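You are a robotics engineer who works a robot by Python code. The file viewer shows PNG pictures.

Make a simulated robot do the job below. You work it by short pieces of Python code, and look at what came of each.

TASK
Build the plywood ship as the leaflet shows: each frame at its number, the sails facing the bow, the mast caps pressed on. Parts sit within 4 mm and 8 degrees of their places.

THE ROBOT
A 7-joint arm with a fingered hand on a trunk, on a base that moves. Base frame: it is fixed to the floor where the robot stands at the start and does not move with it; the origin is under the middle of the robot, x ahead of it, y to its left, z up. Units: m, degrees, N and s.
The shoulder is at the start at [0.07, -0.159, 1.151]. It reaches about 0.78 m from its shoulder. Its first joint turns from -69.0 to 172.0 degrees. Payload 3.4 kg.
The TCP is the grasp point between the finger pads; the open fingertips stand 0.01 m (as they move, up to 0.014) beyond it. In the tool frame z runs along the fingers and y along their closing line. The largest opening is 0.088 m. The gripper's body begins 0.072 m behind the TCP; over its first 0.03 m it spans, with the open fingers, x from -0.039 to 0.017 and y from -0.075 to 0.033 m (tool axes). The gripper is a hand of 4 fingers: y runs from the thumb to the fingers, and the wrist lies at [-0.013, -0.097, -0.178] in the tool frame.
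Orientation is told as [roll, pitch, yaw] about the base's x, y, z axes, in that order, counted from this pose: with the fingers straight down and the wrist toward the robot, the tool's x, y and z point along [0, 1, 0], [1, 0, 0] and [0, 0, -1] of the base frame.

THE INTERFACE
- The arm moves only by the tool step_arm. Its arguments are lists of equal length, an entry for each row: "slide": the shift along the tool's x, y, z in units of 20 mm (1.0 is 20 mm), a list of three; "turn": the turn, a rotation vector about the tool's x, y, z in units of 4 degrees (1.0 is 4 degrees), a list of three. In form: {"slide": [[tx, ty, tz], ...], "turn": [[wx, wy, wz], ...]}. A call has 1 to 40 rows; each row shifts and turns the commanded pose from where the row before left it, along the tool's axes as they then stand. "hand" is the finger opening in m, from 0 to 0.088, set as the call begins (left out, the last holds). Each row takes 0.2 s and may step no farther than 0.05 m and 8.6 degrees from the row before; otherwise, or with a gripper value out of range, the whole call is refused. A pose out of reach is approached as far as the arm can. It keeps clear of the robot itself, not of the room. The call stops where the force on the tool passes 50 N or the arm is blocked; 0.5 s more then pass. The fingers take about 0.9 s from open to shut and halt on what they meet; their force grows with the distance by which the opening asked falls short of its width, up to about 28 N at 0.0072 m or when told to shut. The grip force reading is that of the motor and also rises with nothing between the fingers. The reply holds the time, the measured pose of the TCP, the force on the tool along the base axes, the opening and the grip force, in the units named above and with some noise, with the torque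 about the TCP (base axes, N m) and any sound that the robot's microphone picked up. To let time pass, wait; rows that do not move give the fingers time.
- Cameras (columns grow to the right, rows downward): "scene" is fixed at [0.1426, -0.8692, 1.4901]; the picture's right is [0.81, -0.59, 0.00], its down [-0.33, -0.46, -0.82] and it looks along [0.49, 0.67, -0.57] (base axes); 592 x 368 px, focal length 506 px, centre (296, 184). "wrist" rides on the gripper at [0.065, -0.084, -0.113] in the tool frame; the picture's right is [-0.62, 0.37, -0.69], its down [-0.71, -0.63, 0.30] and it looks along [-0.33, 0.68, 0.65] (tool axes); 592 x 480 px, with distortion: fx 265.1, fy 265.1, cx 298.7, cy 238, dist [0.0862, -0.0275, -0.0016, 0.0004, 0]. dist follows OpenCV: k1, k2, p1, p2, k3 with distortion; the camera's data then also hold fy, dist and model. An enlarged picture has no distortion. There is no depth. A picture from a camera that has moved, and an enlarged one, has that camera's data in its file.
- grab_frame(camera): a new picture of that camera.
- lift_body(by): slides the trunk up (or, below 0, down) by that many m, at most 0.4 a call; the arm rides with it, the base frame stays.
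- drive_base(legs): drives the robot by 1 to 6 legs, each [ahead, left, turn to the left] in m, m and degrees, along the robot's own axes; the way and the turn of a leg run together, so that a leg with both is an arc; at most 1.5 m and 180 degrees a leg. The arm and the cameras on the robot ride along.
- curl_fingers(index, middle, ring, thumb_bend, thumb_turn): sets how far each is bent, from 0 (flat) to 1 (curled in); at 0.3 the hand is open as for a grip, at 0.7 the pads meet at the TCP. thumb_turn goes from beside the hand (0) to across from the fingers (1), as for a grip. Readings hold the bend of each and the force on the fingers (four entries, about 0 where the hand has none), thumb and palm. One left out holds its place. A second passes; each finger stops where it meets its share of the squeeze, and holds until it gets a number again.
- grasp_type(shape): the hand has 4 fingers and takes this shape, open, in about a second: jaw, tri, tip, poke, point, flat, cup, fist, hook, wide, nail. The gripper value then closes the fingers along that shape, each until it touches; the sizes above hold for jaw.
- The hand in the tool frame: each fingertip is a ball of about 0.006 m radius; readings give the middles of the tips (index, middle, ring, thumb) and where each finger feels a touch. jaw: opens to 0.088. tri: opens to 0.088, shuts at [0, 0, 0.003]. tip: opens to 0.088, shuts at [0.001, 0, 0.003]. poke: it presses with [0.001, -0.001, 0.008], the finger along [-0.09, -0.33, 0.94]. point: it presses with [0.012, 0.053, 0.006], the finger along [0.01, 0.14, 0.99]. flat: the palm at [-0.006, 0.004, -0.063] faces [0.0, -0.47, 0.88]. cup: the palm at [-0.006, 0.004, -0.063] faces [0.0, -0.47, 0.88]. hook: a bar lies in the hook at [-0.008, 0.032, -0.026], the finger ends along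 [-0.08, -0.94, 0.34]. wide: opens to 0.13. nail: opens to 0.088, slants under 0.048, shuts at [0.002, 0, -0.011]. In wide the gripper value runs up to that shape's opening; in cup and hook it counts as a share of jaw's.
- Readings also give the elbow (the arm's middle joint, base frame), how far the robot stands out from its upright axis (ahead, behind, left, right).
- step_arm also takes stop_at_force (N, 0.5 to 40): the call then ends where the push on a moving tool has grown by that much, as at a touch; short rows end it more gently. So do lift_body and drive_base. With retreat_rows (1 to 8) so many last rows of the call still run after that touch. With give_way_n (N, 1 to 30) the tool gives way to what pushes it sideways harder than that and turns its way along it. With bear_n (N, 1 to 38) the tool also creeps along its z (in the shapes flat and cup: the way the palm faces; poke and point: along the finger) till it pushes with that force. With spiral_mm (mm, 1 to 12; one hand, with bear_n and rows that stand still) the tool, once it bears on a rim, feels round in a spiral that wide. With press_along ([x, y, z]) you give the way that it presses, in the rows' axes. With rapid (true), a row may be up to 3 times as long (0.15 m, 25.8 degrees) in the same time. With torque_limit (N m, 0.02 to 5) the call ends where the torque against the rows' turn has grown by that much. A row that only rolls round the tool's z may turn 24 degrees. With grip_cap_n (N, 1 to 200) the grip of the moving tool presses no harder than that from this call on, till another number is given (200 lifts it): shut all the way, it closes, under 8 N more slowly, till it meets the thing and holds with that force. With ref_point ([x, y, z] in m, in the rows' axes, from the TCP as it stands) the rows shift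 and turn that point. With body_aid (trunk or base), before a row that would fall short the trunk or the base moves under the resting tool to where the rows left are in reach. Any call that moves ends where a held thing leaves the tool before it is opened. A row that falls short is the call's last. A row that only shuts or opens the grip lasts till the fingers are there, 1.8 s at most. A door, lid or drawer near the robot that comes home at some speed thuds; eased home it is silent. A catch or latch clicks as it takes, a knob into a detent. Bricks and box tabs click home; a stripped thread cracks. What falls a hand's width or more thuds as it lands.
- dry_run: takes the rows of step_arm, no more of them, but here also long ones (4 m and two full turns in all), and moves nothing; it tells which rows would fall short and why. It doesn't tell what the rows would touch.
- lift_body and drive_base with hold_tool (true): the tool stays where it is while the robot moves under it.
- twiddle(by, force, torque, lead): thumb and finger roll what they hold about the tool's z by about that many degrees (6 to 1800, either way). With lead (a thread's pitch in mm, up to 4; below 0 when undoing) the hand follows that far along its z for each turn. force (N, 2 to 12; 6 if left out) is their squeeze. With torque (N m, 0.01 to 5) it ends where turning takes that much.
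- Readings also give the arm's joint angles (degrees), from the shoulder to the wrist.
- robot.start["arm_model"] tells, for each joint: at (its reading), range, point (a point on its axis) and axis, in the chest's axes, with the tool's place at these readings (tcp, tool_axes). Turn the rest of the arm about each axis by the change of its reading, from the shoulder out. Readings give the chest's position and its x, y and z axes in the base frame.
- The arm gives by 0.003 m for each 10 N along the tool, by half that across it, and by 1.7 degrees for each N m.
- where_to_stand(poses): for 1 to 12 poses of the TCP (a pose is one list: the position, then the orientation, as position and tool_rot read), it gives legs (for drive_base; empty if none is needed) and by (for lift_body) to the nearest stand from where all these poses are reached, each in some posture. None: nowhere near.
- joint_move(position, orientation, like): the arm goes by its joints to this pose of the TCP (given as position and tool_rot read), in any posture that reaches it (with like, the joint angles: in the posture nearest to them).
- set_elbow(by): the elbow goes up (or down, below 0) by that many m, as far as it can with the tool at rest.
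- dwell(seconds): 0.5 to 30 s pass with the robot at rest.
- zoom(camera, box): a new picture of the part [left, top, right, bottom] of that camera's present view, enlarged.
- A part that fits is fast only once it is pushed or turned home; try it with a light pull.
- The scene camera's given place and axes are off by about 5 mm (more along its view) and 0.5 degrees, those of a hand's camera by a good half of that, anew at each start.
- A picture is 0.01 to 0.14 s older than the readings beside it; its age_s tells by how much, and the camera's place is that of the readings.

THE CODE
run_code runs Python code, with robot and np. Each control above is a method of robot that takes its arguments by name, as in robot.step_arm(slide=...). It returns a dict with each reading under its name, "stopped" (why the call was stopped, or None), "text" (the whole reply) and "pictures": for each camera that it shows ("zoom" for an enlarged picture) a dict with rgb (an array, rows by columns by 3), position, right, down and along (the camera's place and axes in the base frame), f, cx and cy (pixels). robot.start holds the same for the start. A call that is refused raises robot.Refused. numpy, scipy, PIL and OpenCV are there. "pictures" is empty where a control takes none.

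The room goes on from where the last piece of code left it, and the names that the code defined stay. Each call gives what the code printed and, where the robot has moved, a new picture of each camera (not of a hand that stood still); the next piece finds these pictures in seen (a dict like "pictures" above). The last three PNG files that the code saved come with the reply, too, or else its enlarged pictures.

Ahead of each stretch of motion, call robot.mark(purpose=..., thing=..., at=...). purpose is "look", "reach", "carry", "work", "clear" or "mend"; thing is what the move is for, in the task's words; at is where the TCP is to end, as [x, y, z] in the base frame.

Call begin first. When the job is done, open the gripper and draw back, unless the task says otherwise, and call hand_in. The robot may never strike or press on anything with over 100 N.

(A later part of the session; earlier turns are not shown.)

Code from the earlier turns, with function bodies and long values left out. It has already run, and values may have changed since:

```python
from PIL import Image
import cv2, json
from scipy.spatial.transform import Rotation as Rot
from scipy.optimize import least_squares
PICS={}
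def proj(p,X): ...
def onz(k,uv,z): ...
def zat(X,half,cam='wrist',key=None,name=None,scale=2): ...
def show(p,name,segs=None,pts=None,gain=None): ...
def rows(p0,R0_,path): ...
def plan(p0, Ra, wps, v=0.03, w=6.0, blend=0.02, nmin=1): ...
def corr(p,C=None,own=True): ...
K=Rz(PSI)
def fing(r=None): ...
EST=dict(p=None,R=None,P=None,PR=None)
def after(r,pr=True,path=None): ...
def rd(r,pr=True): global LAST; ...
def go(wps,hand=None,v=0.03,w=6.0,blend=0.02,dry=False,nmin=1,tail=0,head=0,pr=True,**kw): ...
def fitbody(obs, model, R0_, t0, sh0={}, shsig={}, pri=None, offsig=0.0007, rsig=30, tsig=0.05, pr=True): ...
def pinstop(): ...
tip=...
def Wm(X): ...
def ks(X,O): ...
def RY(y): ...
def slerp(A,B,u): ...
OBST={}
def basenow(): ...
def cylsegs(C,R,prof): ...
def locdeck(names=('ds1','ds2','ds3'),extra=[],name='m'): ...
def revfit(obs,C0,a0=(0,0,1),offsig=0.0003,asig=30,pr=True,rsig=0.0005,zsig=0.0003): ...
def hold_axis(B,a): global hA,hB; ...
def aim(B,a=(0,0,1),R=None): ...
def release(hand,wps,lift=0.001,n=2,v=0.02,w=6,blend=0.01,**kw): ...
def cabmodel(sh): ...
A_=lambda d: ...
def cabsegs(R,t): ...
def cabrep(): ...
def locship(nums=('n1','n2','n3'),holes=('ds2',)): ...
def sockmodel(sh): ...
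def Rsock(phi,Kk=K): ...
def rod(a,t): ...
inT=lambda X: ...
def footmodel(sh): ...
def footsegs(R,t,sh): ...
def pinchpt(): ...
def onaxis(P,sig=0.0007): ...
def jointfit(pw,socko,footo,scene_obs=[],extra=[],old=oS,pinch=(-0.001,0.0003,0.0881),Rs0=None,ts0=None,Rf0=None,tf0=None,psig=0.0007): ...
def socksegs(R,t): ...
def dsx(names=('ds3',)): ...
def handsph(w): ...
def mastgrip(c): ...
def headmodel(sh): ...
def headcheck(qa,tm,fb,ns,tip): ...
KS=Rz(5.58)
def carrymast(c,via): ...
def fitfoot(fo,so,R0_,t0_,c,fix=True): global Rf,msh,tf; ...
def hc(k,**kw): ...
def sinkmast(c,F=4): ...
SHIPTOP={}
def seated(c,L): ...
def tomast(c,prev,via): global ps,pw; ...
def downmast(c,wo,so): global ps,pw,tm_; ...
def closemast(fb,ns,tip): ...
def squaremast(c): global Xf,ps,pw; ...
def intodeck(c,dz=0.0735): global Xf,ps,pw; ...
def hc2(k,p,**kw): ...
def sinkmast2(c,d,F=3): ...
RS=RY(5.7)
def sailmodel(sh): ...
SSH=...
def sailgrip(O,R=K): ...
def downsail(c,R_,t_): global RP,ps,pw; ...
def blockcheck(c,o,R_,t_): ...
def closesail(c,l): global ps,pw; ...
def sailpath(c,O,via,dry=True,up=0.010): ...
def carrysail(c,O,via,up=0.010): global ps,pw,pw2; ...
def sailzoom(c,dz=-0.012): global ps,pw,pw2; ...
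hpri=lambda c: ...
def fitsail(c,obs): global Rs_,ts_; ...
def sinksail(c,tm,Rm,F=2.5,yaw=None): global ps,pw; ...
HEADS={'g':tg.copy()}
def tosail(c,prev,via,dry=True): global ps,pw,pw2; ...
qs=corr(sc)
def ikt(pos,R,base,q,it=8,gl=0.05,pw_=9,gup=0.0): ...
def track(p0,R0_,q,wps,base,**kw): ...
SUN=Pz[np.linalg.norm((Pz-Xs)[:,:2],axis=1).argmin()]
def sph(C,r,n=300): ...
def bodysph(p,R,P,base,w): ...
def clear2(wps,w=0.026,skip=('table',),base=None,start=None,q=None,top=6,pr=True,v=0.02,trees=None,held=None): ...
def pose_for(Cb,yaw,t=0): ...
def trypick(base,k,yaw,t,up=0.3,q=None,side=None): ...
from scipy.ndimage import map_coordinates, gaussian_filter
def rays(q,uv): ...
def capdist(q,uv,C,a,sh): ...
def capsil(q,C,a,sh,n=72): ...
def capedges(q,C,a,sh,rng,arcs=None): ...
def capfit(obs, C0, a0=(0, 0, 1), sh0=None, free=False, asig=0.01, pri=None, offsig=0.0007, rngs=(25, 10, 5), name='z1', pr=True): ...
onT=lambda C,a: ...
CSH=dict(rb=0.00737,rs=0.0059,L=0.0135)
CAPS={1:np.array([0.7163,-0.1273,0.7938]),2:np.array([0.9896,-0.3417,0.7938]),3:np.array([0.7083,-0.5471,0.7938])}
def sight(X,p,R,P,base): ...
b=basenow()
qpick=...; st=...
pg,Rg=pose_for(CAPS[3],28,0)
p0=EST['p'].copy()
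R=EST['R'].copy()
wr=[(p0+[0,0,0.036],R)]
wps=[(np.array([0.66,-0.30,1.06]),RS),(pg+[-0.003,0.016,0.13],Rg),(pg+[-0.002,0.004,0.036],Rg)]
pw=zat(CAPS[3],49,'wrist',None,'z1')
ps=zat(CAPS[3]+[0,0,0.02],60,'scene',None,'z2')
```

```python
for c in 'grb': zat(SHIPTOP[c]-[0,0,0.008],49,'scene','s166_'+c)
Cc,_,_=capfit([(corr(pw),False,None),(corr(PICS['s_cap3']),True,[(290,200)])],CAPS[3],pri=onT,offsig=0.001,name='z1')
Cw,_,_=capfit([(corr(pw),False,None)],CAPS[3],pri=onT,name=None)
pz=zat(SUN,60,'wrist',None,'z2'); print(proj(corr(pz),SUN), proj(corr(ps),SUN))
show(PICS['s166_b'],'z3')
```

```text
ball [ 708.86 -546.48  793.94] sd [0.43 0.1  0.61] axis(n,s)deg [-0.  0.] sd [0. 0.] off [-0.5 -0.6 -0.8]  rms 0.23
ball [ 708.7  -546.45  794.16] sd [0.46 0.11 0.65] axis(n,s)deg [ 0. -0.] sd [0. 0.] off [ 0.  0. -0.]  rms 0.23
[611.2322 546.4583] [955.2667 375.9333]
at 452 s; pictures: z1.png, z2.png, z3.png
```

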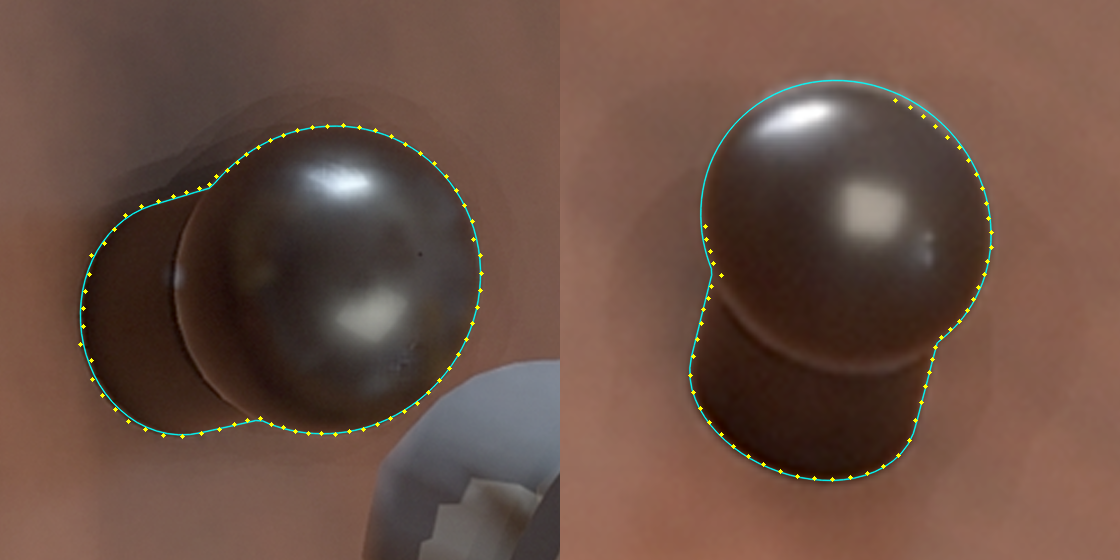

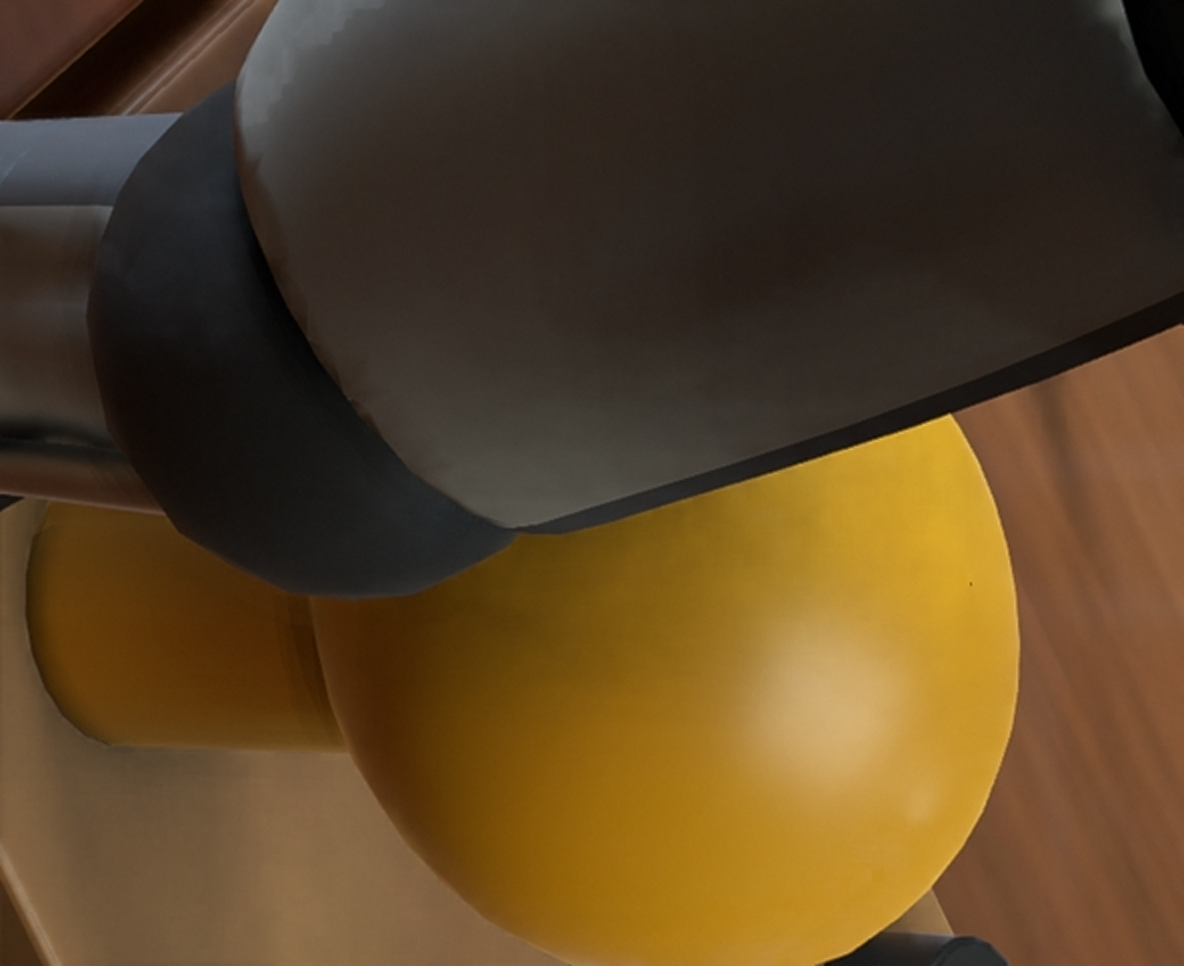

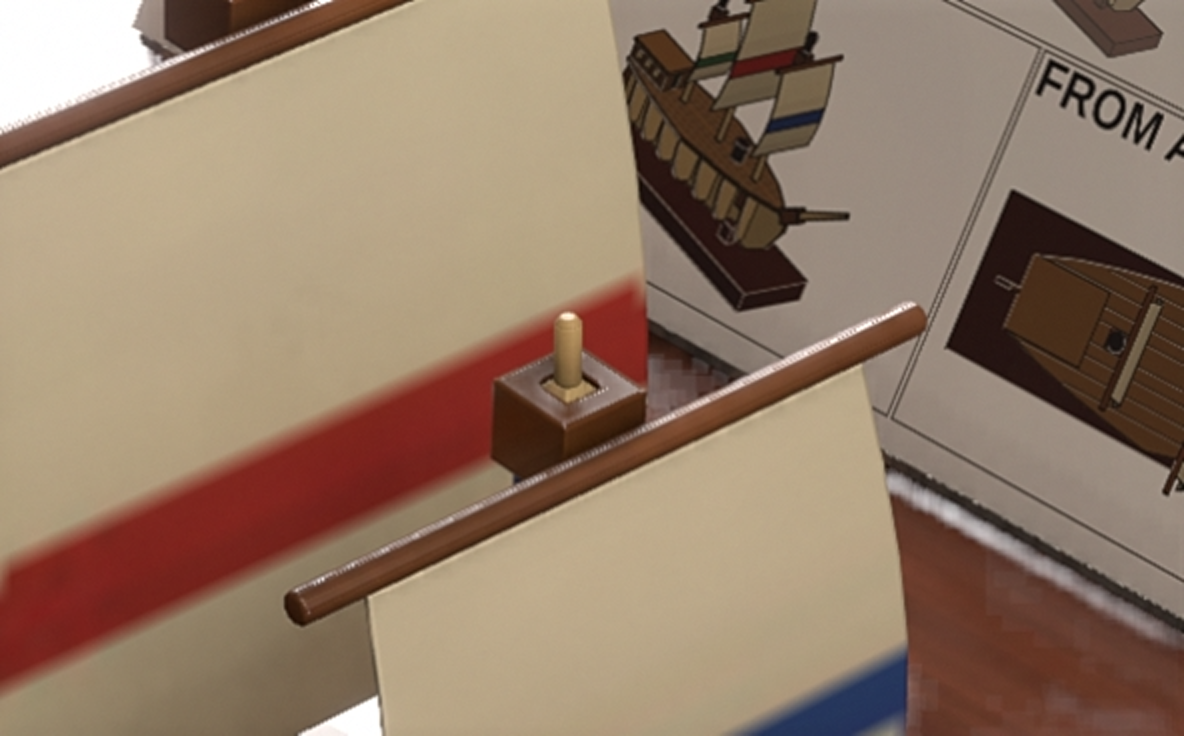

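```python
def tri2(obs):
    A=np.zeros((3,3)); b_=np.zeros(3)
    for q,uv in obs: d=rays(q,np.array(uv,float))[0]; M=np.eye(3)-np.outer(d,d); A+=M; b_+=M@q['position']
    X=np.linalg.solve(A,b_); return X,[round(1000*np.linalg.norm(np.cross(rays(q,np.array(uv,float))[0],X-q['position'])),2) for q,uv in obs]
SUN,r_=tri2([(corr(pz),(665,640)),(corr(ps),(966,381))]); print(SUN,r_); OBST['sun']=sph(SUN,0.022,1000)
gC=np.array([0.0005,-0.0007,0.0043]); pg=Cc-Rg@gC
clear2([(pg+[-0.0005,0.001,0.014],Rg),(pg,Rg)],0.028,v=0.003)
for c,uv in(('b',(568,316)),): print(ks(onz(corr(PICS['s166_'+c]),uv,SHIPTOP[c][2]),SHIPTOP[c]))
```

```text
[ 0.735  -0.6061  0.8398] [np.float64(0.21), np.float64(0.21)]
err 0.0000 margin 55 q [106, 70, 44, 72, -40, -35, -56] el [0.37, -0.55, 1.1] | sun 15 (ringD 0.67), holder 16 (indD 0.67), orr 65 (body2 0.93), bowsprit 99 (cam 0.60), hull 166 (cam 0.93), rsail 184 (chest 0.00)
[-1.  -4.2  0. ]
at 452 s; pictures: none, as the robot has not moved
```

```python
def downcap(Cc,Rg):
    global pw,ps
    pg=Cc-Rg@gC+[0,0,0.0005]
    go([(pg+[0,0,0.014],Rg),(pg,Rg)],v=0.009,blend=0.004); fing(); pinstop()
    pw=zat(Cc,49,'wrist',None,'z1'); ps=zat(Cc,49,'scene',None,'z2')
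downcap(Cc,Rg)
```

```text
t 454.1 stop:  | F [0.4, 0.2, 0.4] M [-0.02, 0.01, 0.01] w 0.0278 gf 0.0 ff [0.0, 0.1, 0.0, 0.0, 0.1, 0.0] q [107, 70, 44, 72, -40, -35, -55]
    w167 est [ 0.7103 -0.5467  0.7982] [ 0.01  0.12 27.87] inn [ 1.3 -0.2 -1.2]
   tips [[-0.0003, 0.0196, 0.0033], [-0.0069, -0.0035, -0.0408], [-0.0208, -0.0062, -0.0467], [0.0002, -0.0209, 0.0035]] ff [0.0, 0.1, 0.0, 0.0, 0.1, 0.0] {}
at 454 s; pictures: scene, wrist, z1.png, z2.png
```

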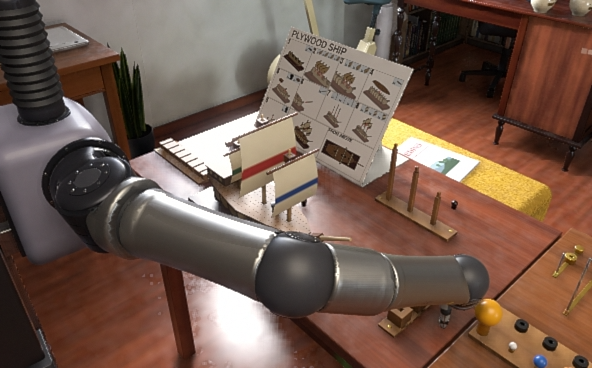

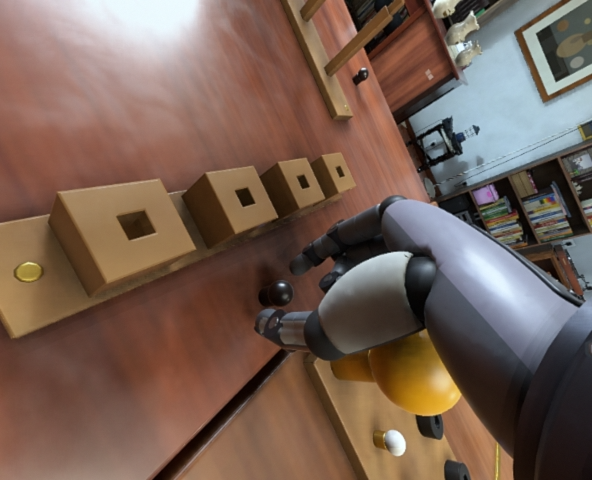

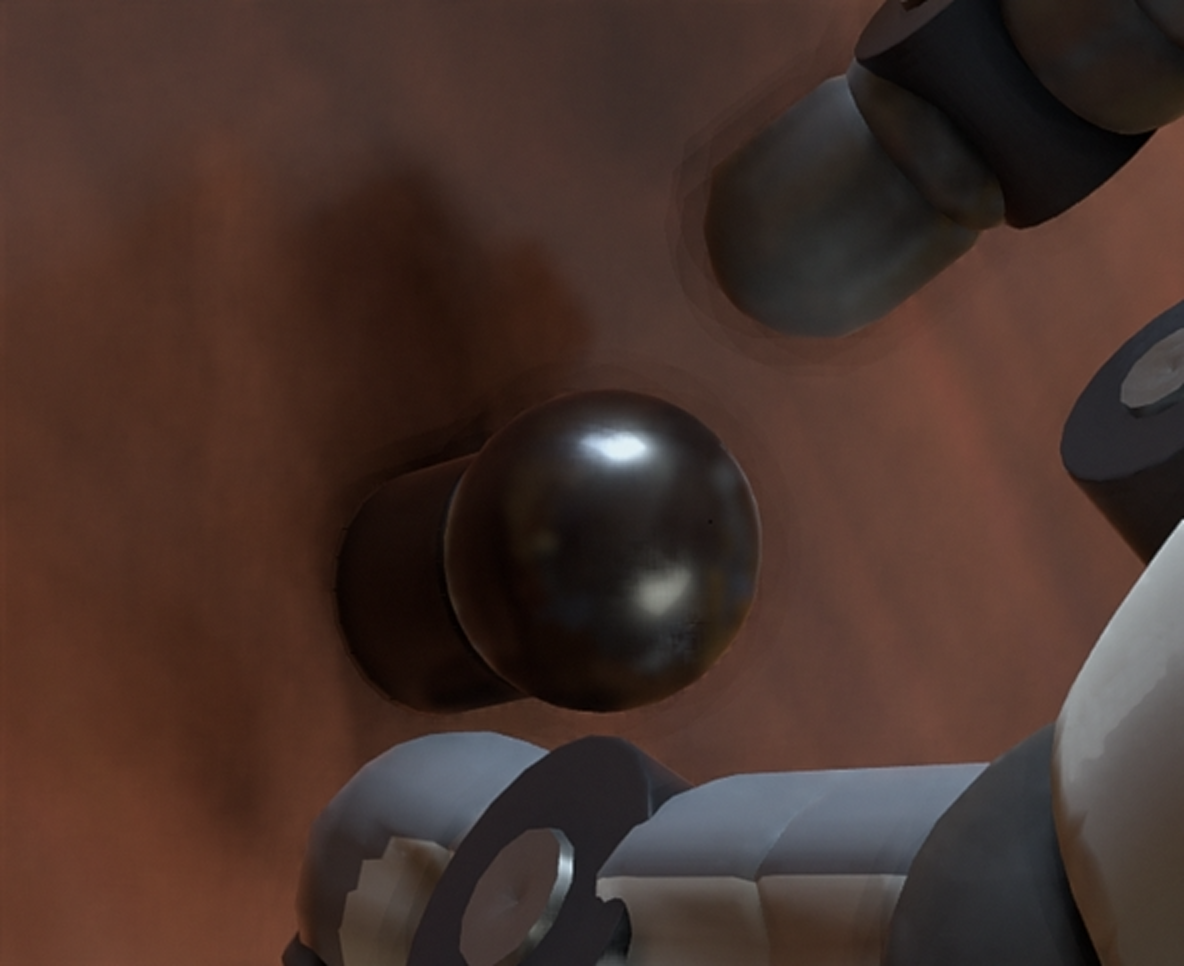

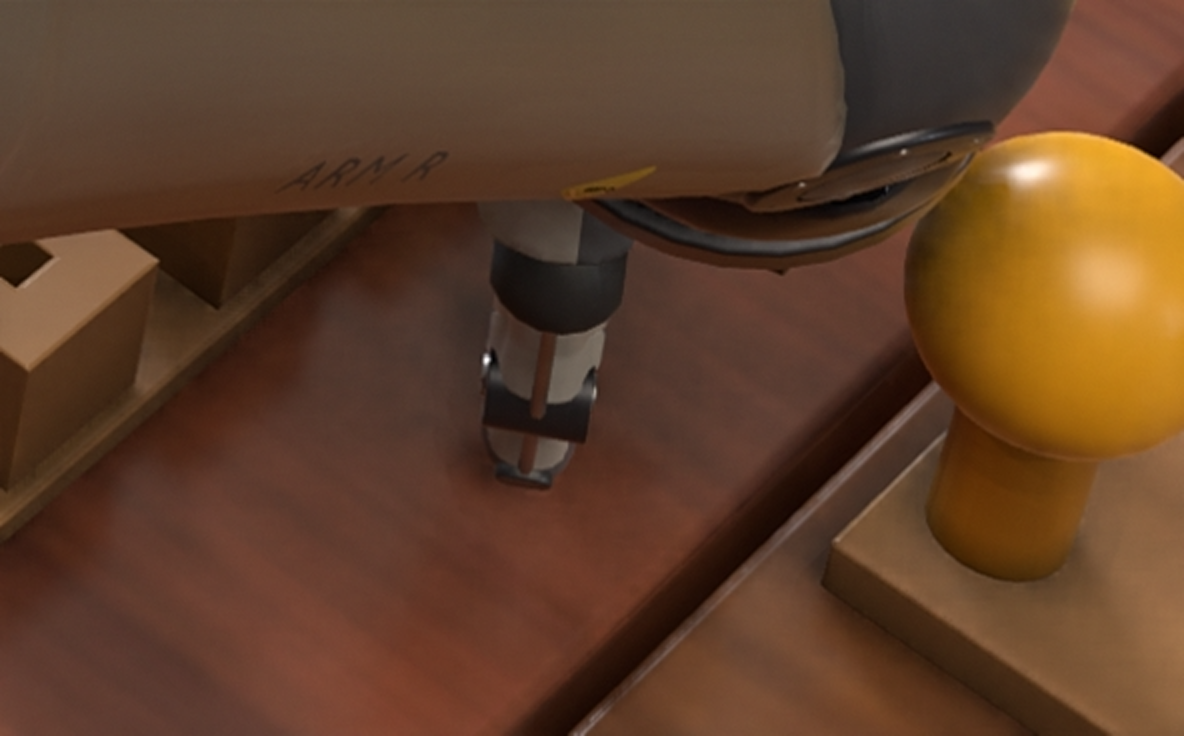

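```python
Cw,_,_=capfit([(corr(pw),False,None)],Cc,pri=onT,name='z1'); print(inT(Cw))
Cw2,_,sh_=capfit([(corr(pw),False,None)],Cc,pri=lambda C,a:[(C[2]-0.7938)/0.00005],free=True,name=None); print(inT(Cw2))
Cw3,_,_=capfit([(corr(pw),False,None)],Cc,name=None); print(inT(Cw3))
print(proj(corr(ps),Cw),proj(corr(ps),CAPS[3]), proj(corr(ps),Wm(np.array([0.0002,-0.0209,0.0035]))))
```

```text
ball [ 707.78 -546.53  794.22] sd [0.41 0.09 0.48] axis(n,s)deg [-0. -0.] sd [0. 0.] off [-0.  0. -0.]  rms 0.28
[ 1.3 -2.1  4. ]
ball [ 708.04 -546.58  793.8 ] sd [0.12 0.05 0.05] axis(n,s)deg [-0. -0.] sd [0. 0.] off [-0.  0.  0.] {'rb': np.float64(7.46), 'rs': np.float64(6.0), 'L': np.float64(13.16)} rms 0.19
[ 1.1 -1.9  4.4]
ball [ 707.66 -546.51  794.36] sd [0.47 0.1  0.55] axis(n,s)deg [-0. -0.] sd [0. 0.] off [ 0. -0.  0.]  rms 0.29
[ 1.4 -2.2  3.9]
[542.7602 339.6397] [547.6891 342.3733] [523.2362 432.0479]
at 454 s; pictures: z1.png
```

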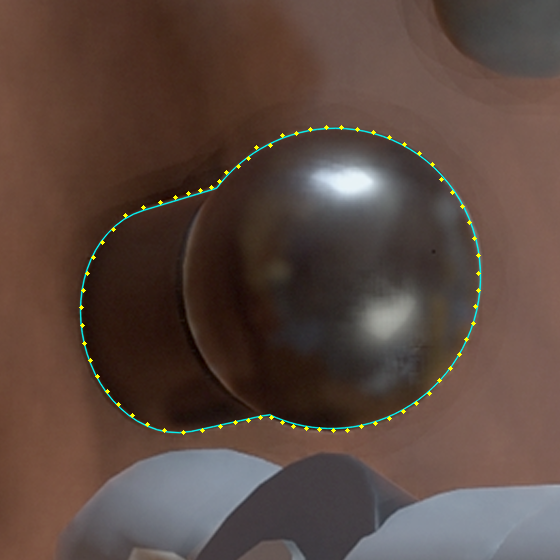

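```python
CSH=dict(rb=0.00746,rs=0.00598,L=0.0132)
def closecap(l,cap=6):
    global pw,ps
    d=EST['R']@(np.array(l)-gC)
    go([(EST['p']+d,None)],hand=0.020,tail=1,pr=False); go([(EST['p'],None)],hand=0.0,grip_cap_n=cap,tail=2); fing(); pinstop()
    pw=zat(Wm(gC),49,'wrist',None,'z1')
closecap([0.001,-0.0017,0.0047])
```

```text
t 456.9 stop:  | F [-0.2, -0.1, 0.4] M [-0.01, 0.07, 0.0] w 0.0087 gf 6.0 ff [5.4, 0.1, 0.0, 0.1, 5.4, 0.0] q [107, 70, 43, 73, -41, -35, -55]
   extra {'mean force': [0.05, -0.06, 0.21], 'touch': [[-0.0006, 0.007, 0.0041], None, None, [0.0003, -0.007, 0.0034]]}
    w169 est [ 0.7089 -0.547   0.7979] [ 0.    0.18 27.81] inn [-0.3 -0.4  0.1]
   tips [[-0.0007, 0.0095, 0.004], [-0.0065, -0.0028, -0.0468], [-0.0208, -0.0062, -0.0531], [0.0005, -0.0107, 0.002]] ff [5.4, 0.1, 0.0, 0.1, 5.4, 0.0] {'touch': [[-0.0006, 0.007, 0.0041], None, None, [0.0003, -0.007, 0.0034]]}
at 457 s; pictures: scene, wrist, z1.png
```

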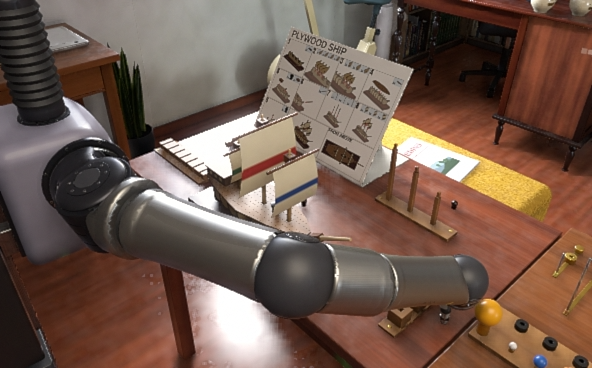

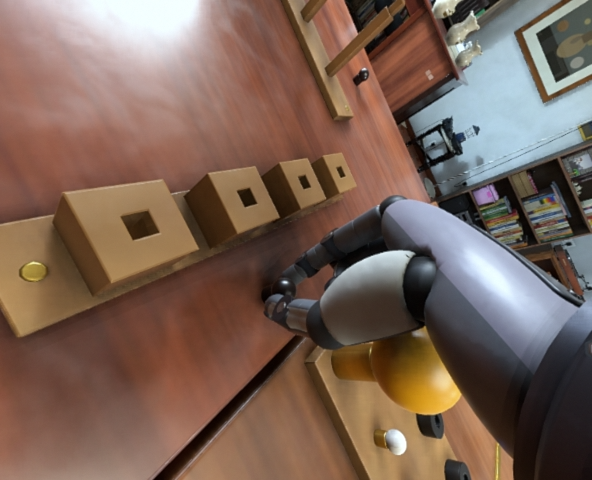

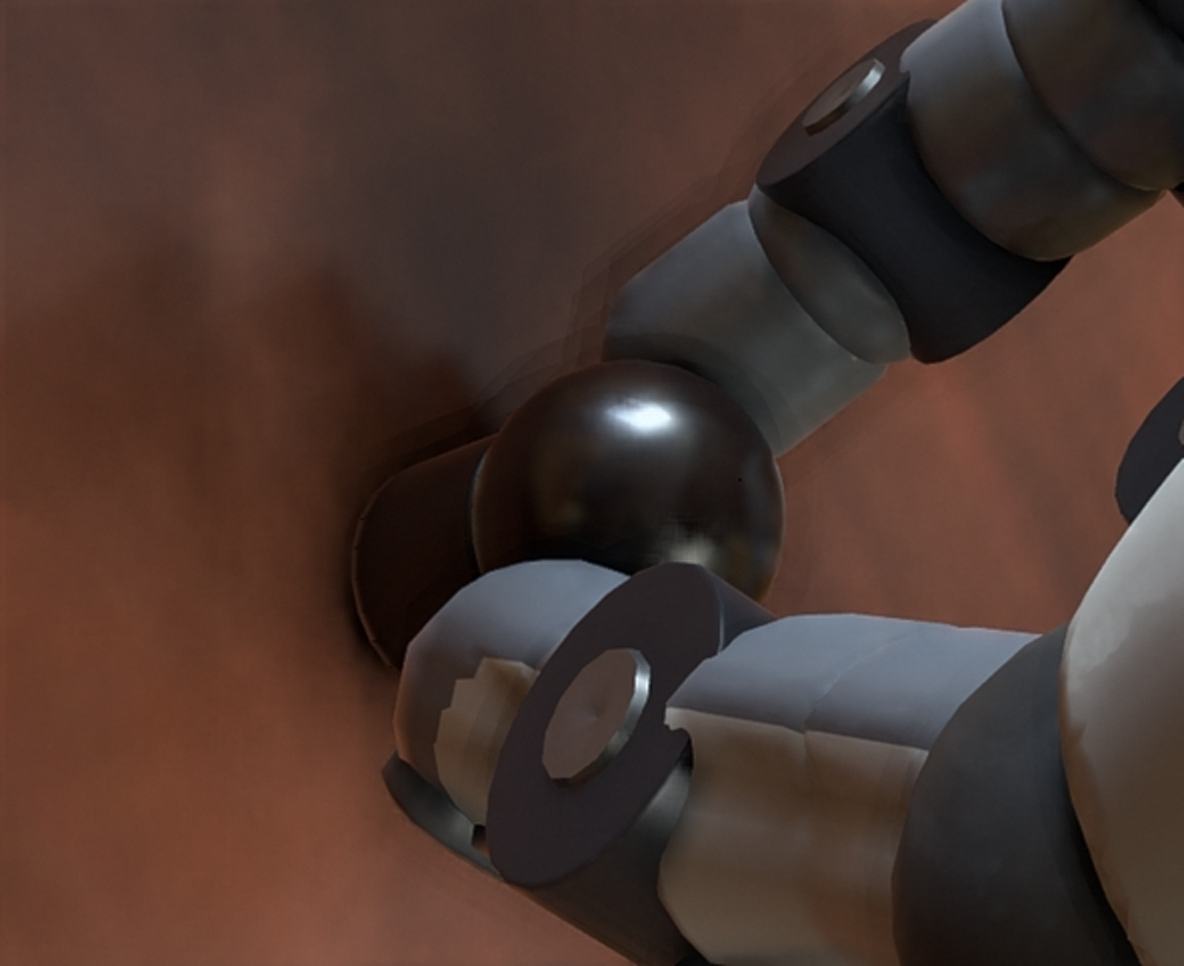

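```python
ARC=[(150,20)]
def heldcap(extra=[],name='z2',arcs=None,a0=None,ysig=0.0005):
    global Ch,ah,Cw,aw
    T=np.array(LAST['fingertips']); y0=-0.0005
    Cw,aw,_=capfit([(corr(pw),False,arcs or ARC)]+extra,Wm(Ch) if 'Ch' in globals() else Wm(gC),a0=a0 if a0 is not None else EST['R']@ah,asig=15,pri=lambda C,a:[(inT(C)[1]/1000-y0)/ysig],name=name,rngs=(30,12,5))
    Ch=EST['R'].T@(Cw-EST['p']); ah=EST['R'].T@aw; print('in tool: ball',(Ch*1000).round(2),'axis xy deg',np.degrees(ah[:2]).round(1))
Ch=gC.copy(); ah=np.array([0,0,-1.0]); heldcap()
```

```text
ball [ 708.76 -546.33  794.43] sd [0.   0.07 0.1 ] axis(n,s)deg [4.9 1.8] sd [0.6 1.2] off [ 0. -0.  0.]  rms 0.37
in tool: ball [0.64 0.15 3.46] axis xy deg [-0.2  5. ]
at 457 s; pictures: z2.png
```

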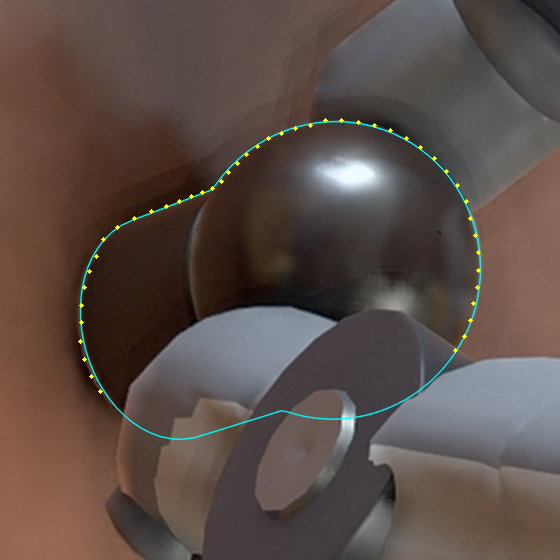

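```python
def heldcap(extra=[],name='z2',arcs=None,ysig=0.0006,y0=0.0):
    global Ch,ah,Cw,aw
    Cw,aw,_=capfit([(corr(pw),False,arcs if arcs is not None else ARC)]+extra,Wm(Ch),a0=EST['R']@ah,asig=15,pri=lambda C,a:[((EST['R'].T@(C-EST['p']))[1]-y0)/ysig],name=name,rngs=(24,12,5))
    Ch=EST['R'].T@(Cw-EST['p']); ah=EST['R'].T@aw; print('in tool: ball',(Ch*1000).round(2),'axis xy deg',np.degrees(ah[:2]).round(1))
heldcap(name=None)
show(PICS['w_doneb'],'z1'); show(PICS['w163_r'],'z2'); show(PICS['s166_r'],'z3')
```

```text
ball [ 708.77 -546.33  794.42] sd [0.62 0.11 0.64] axis(n,s)deg [5.2 1.7] sd [0.6 1.4] off [-0. -0.  0.]  rms 0.36
in tool: ball [0.63 0.17 3.47] axis xy deg [-0.4  5.3]
at 457 s; pictures: z1.png, z2.png, z3.png
```

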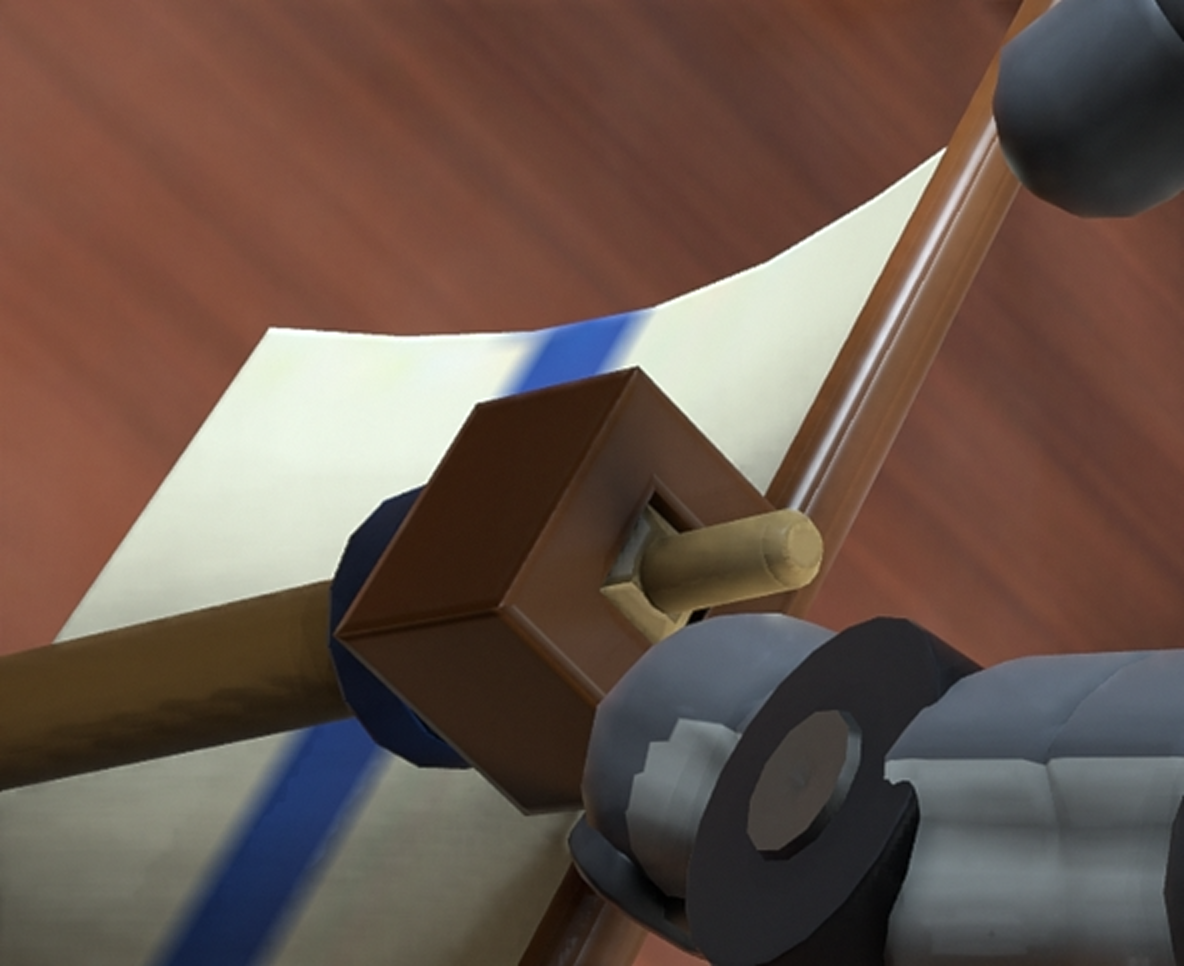

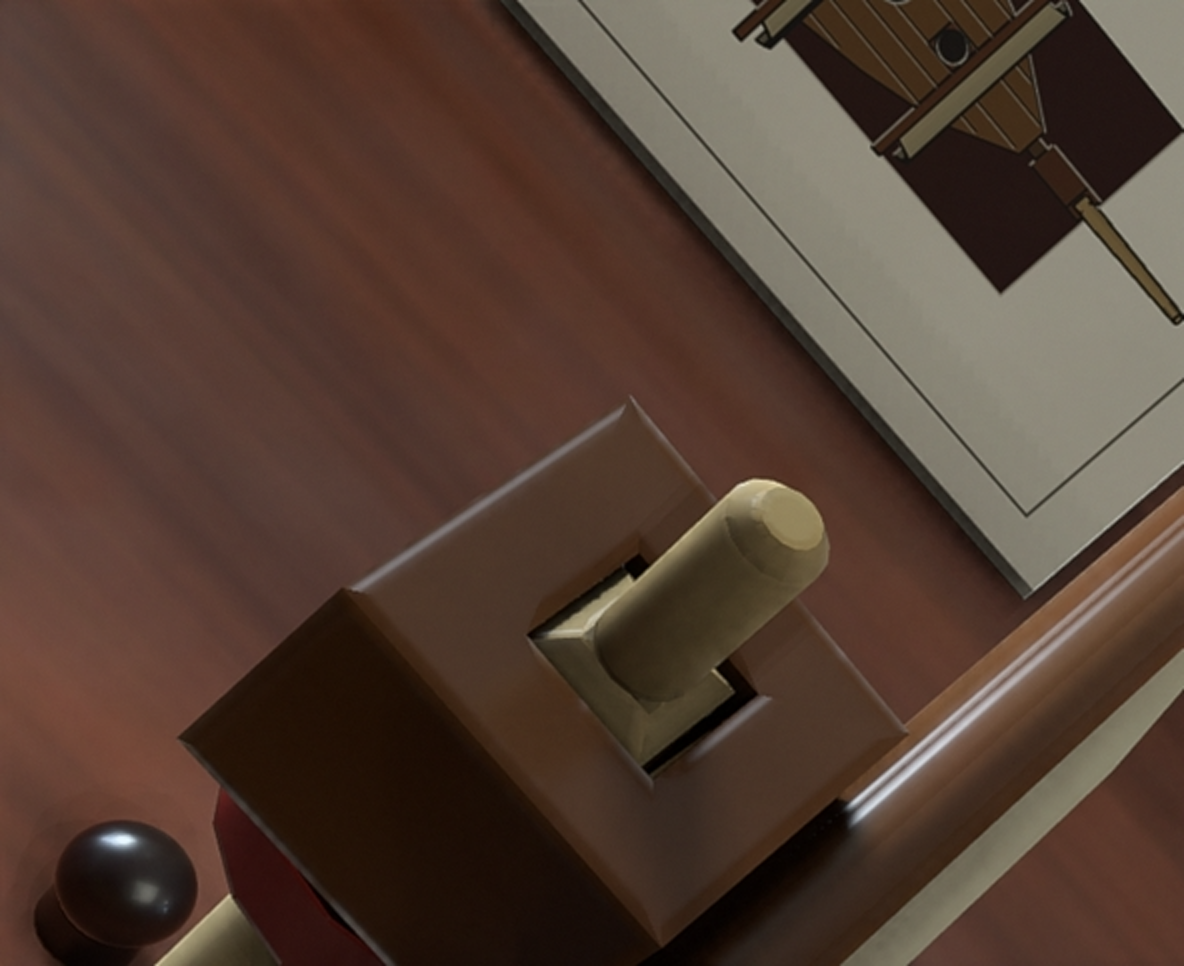

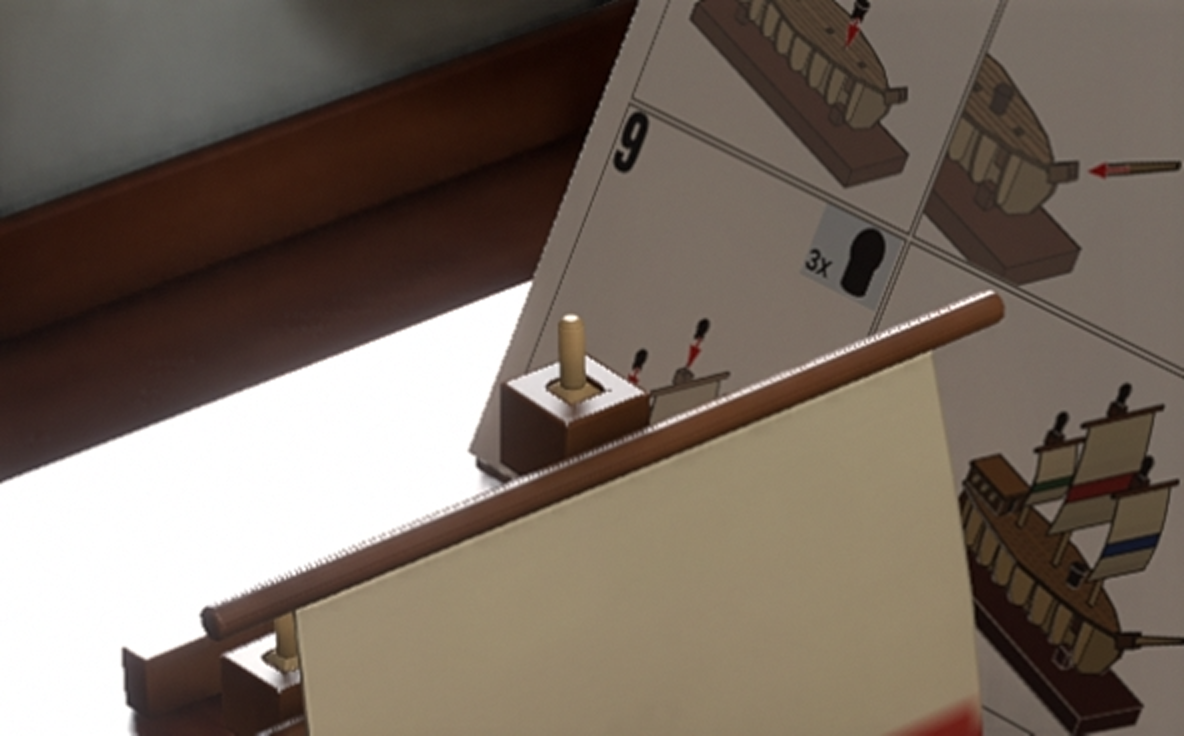

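```python
TIP={}
for c,uv0,uv in(('b',(553,283),(568,316)),('r',(549,283),(571,318))):
    z=SHIPTOP[c][2]; d=onz(corr(PICS['s166_'+c]),uv,z)-onz(corr(PICS['s_top'+c]),uv0,z); TIP[c]=HEADS[c]*[1,1,0]+[0,0,z]+d; print(c,ks(TIP[c],SHIPTOP[c]))
print(ks(onz(corr(PICS['w_doneb']),(802,546),SHIPTOP['b'][2]),SHIPTOP['b']),ks(onz(corr(PICS['w163_r']),(792,518),SHIPTOP['r'][2]),SHIPTOP['r']))
def level(yaw,a=(0,0,1)):
    R=RY(yaw); u=R@ah; v=np.cross(u,a); return Rot.from_rotvec(v/np.linalg.norm(v)*np.arcsin(np.linalg.norm(v))).as_matrix()@R
def capover(tip,h,R): return tip+[0,0,h]-R@(Ch-ah*CSH['L'])
Rp=level(-55); ph=capover(TIP['b'],0.007,Rp); p0=EST['p'].copy(); R=EST['R'].copy()
wps=[(p0+[-0.002,0.004,0.04],R),(p0+[-0.008,0.03,0.12],R),(np.array([0.65,-0.35,1.06]),slerp(R,Rp,0.75)),(ph+[0.004,-0.012,0.014],Rp),(ph,Rp)]
q_,e_,m_,d_,_=clear2(wps,0.015,v=0.01,held=np.array([Ch-ah*0.0135]))
if d_>0.009 and e_<0.001:
    robot.mark(purpose='carry',thing='mast cap',at=(ph-[0,0,0.016]).round(4).tolist())
    path=plan(p0,R,wps[:1],0.012,6,0.002)[:-2]; path+=plan(*path[-1],wps,0.03,6.5,0.02); sl,tu=rows(p0,R,path)
    after(robot.step_arm(slide=sl,turn=tu),True,path); fing(); pinstop(); print(LAST['elbow'])
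    pw=zat(Wm(Ch)-[0,0,0.014],49,'wrist',None,'z1'); ps=zat(Wm(Ch)-[0,0,0.014],49,'scene',None,'z2')
```

```text
b [-0.3 -4.   0. ]
r [ 0.1 -5.   0. ]
[ 0.4 -4.4  0. ] [ 1.3 -3.9  0. ]
err 0.0000 margin 14 q [148, 33, 60, 124, -79, -100, 128] el [0.4, -0.43, 1.29] | shipb 8 (held 0.98), sun 16 (ringD 0.02), holder 18 (indD 0.02), bsail 19 (held 0.98), rsail 39 (thumbk 0.98), shipr 43 (thumbb 0.98)
at 457 s; pictures: none, as the robot has not moved
```

```python
def carrycap(wps,final):
    global pw,ps
    p0=EST['p'].copy(); R=EST['R'].copy()
    robot.mark(purpose='carry',thing='mast cap',at=final.round(4).tolist())
    path=plan(p0,R,wps[:1],0.012,6,0.002)[:-2]; path+=plan(*path[-1],wps,0.03,6.5,0.02); sl,tu=rows(p0,R,path); print(len(sl))
    after(robot.step_arm(slide=sl,turn=tu),True,path); fing(); pinstop(); print(LAST['elbow'])
    capzoom()
def capzoom():
    global pw,ps
    pw=zat(Wm(Ch)-[0,0,0.014],49,'wrist',None,'z1'); ps=zat(Wm(Ch)-[0,0,0.014],49,'scene',None,'z2')
carrycap(wps,ph-[0,0,0.016])
```

```text
23
t 462.2 stop:  | F [0.9, 0.6, 0.6] M [-0.01, 0.01, -0.01] w 0.0087 gf 5.7 ff [5.4, 0.0, 0.0, 0.0, 5.4, 0.0] q [150, 32, 58, 125, -78, -98, 128]
   extra {'touch': [[-0.0004, 0.0071, 0.0041], None, None, [-0.0003, -0.0068, 0.0032]]}
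    w170 est [ 0.5852 -0.2514  1.0589] [ -0.51  -5.28 -54.63] inn [-1.9 -0.2 -1. ]
   tips [[-0.0002, 0.0108, 0.0032], [-0.0079, -0.0024, -0.0484], [-0.0209, -0.0034, -0.0551], [0.0005, -0.0107, 0.002]] ff [5.4, 0.0, 0.0, 0.0, 5.4, 0.0] {'touch': [[-0.0004, 0.0071, 0.0041], None, None, [-0.0003, -0.0068, 0.0032]]}
[0.3922, -0.4244, 1.3013]
at 462 s; pictures: scene, wrist, z1.png, z2.png
```

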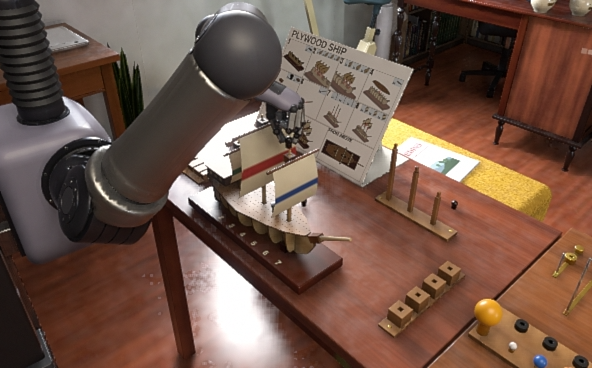

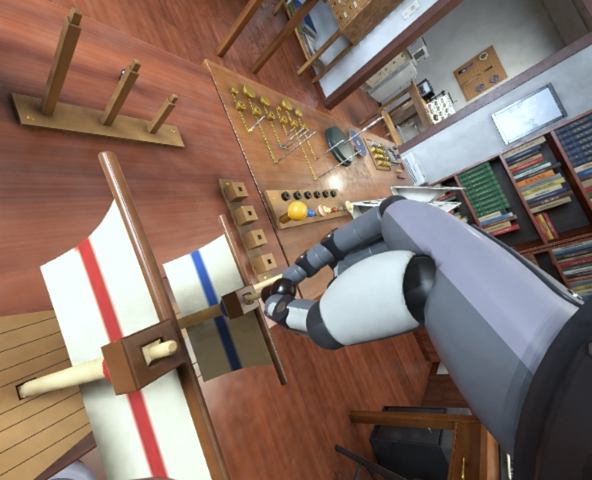

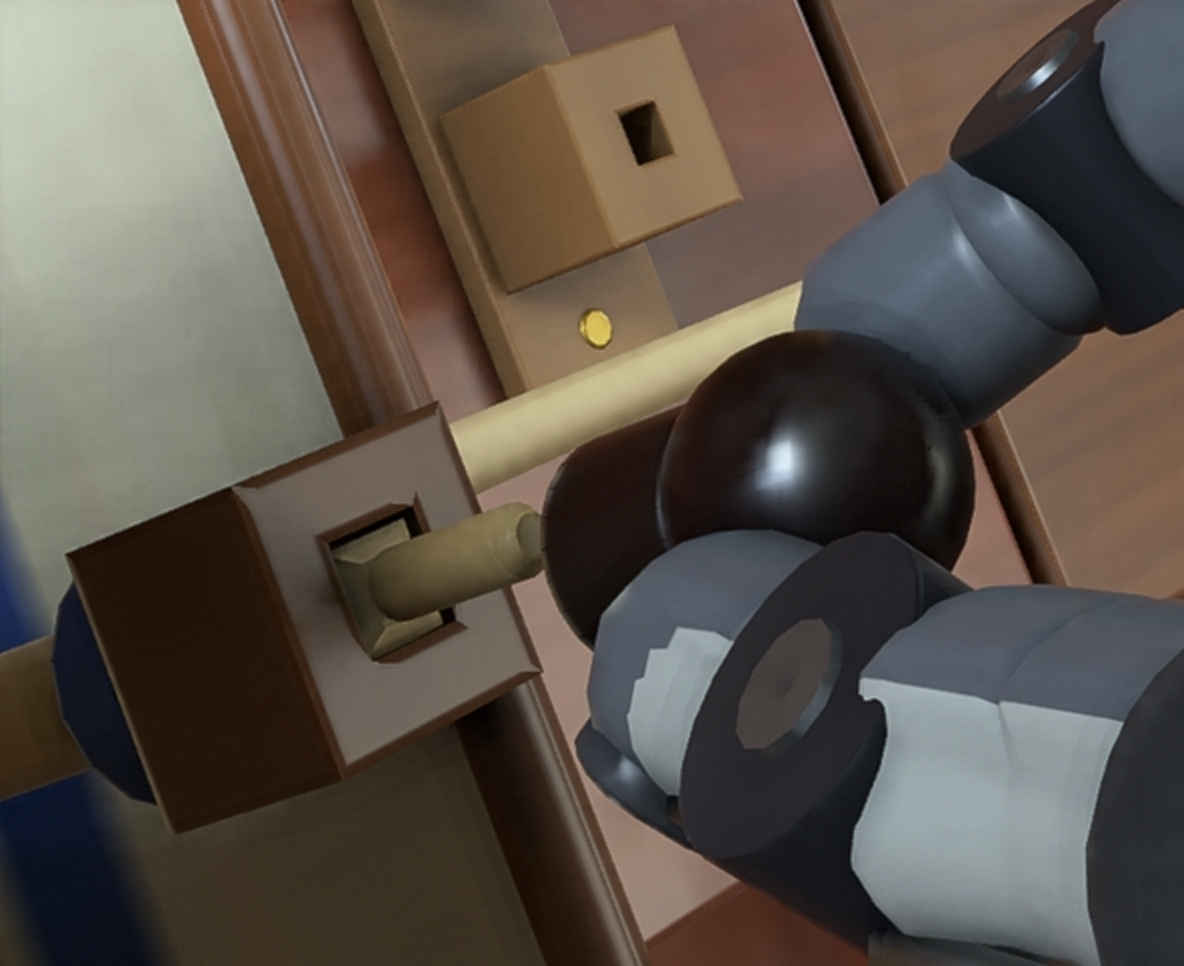

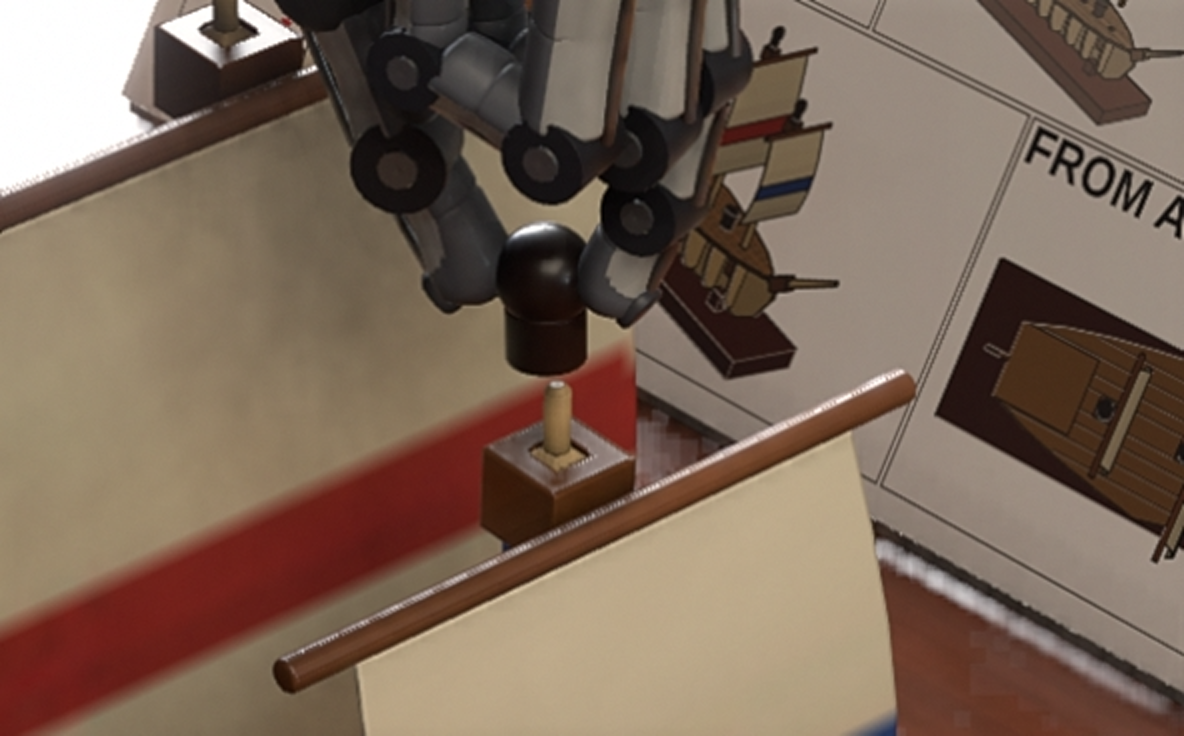

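```python
def blockpin(sh):
    M=sailmodel(sh); M['tip']=np.array([sh['px'],sh['py'],sh['pz']]); return M
def fitpin(c,ow,osc=None,zp=0.0007):
    global Rb_,tb_,tip,qsc
    qa=corr(pw); obs=[(qa,False,A_(ow))]+([(corr(ps),True,A_(osc))] if osc else [])
    sh0=dict(SSH[c],px=0,py=0.0004,pz=0.0118)
    Rb_,tb_,sh=fitbody(obs,blockpin,K,TIP[c]-[0,0,0.012],sh0,dict(a=0.00002,L=0.00003,px=0.0003,py=0.0003,pz=0.0002),offsig=0.001,pri=lambda R,t,sh:[((t+R@[sh['px'],sh['py'],sh['pz']])[2]-SHIPTOP[c][2])/zp])
    tip=tb_+Rb_@[sh['px'],sh['py'],sh['pz']]; print('tip',(tip*1000).round(2),'vs earlier',ks(tip,TIP[c]))
    if osc:
        qsc=dict(corr(ps)); d=rays(qsc,np.array(osc['tip'],float))[0]; o=tip-qsc['position']; qsc['position']=qsc['position']+(o-d*(o@d)); print('scene shift',((o-d*(o@d))*1000).round(2))
fitpin('b',dict(Tfs=(233,488),Tfb=(438,401),Tnb=(542,671),Tns=(342,779),Bfs=(66,554),Bns=(174,833),tip=(537,539)),dict(Tns=(483,446),Tnb=(555,487),Tfb=(634,457),Bns=(481,523),tip=(557,385)))
def capvs(): M=Cw-aw*CSH['L']; print('mouth vs tip (n,s,z)',ks(M,tip),'tilt',np.degrees(KS.T@aw)[:2].round(1))
heldcap(name='z2'); capvs()
Cw,aw,_=capfit([(corr(pw),False,ARC),(qsc,True,[(240,305),(10,170)])],Cw,a0=aw,asig=15,offsig=0.0001,name='z3',rngs=(10,6,4)); capvs(); print(inT(Cw))
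```

```text
fit t [ 588.73 -251.34 1023.92] sd [0.06 0.34 0.43] drot [ 3.31  0.18 -0.26] sd [0.47 0.43 0.38] off [-1.2  0.9 -0.3] {'a': np.float64(7.97), 'L': np.float64(13.71), 'px': np.float64(-0.38), 'py': np.float64(0.49), 'pz': np.float64(11.61)} rms 0.89 max 3.2
tip [ 588.34 -251.56 1035.54] vs earlier [ 1.3 -0.4 -0.3]
scene shift [ 1.5  -0.73  0.49]
ball [ 586.11 -251.22 1055.56] sd [0.07 0.65 0.57] axis(n,s)deg [ 0.3 -1.5] sd [1.3 0.6] off [-0. -0.  0.]  rms 0.24
in tool: ball [0.91 0.07 3.33] axis xy deg [-1.   6.8]
mouth vs tip (n,s,z) [-2.3  0.9  6.8] tilt [ 0.3 -1.5]
ball [ 586.15 -252.19 1054.71] sd [0.06 0.15 0.12] axis(n,s)deg [ 0.1 -2.2] sd [1.  0.6] off [ 0. -0. -0.]  rms 0.26
mouth vs tip (n,s,z) [-2.3  0.1  6. ] tilt [ 0.1 -2.2]
[0.4 0.8 4.3]
at 462 s; pictures: z2.png, z3.png
```

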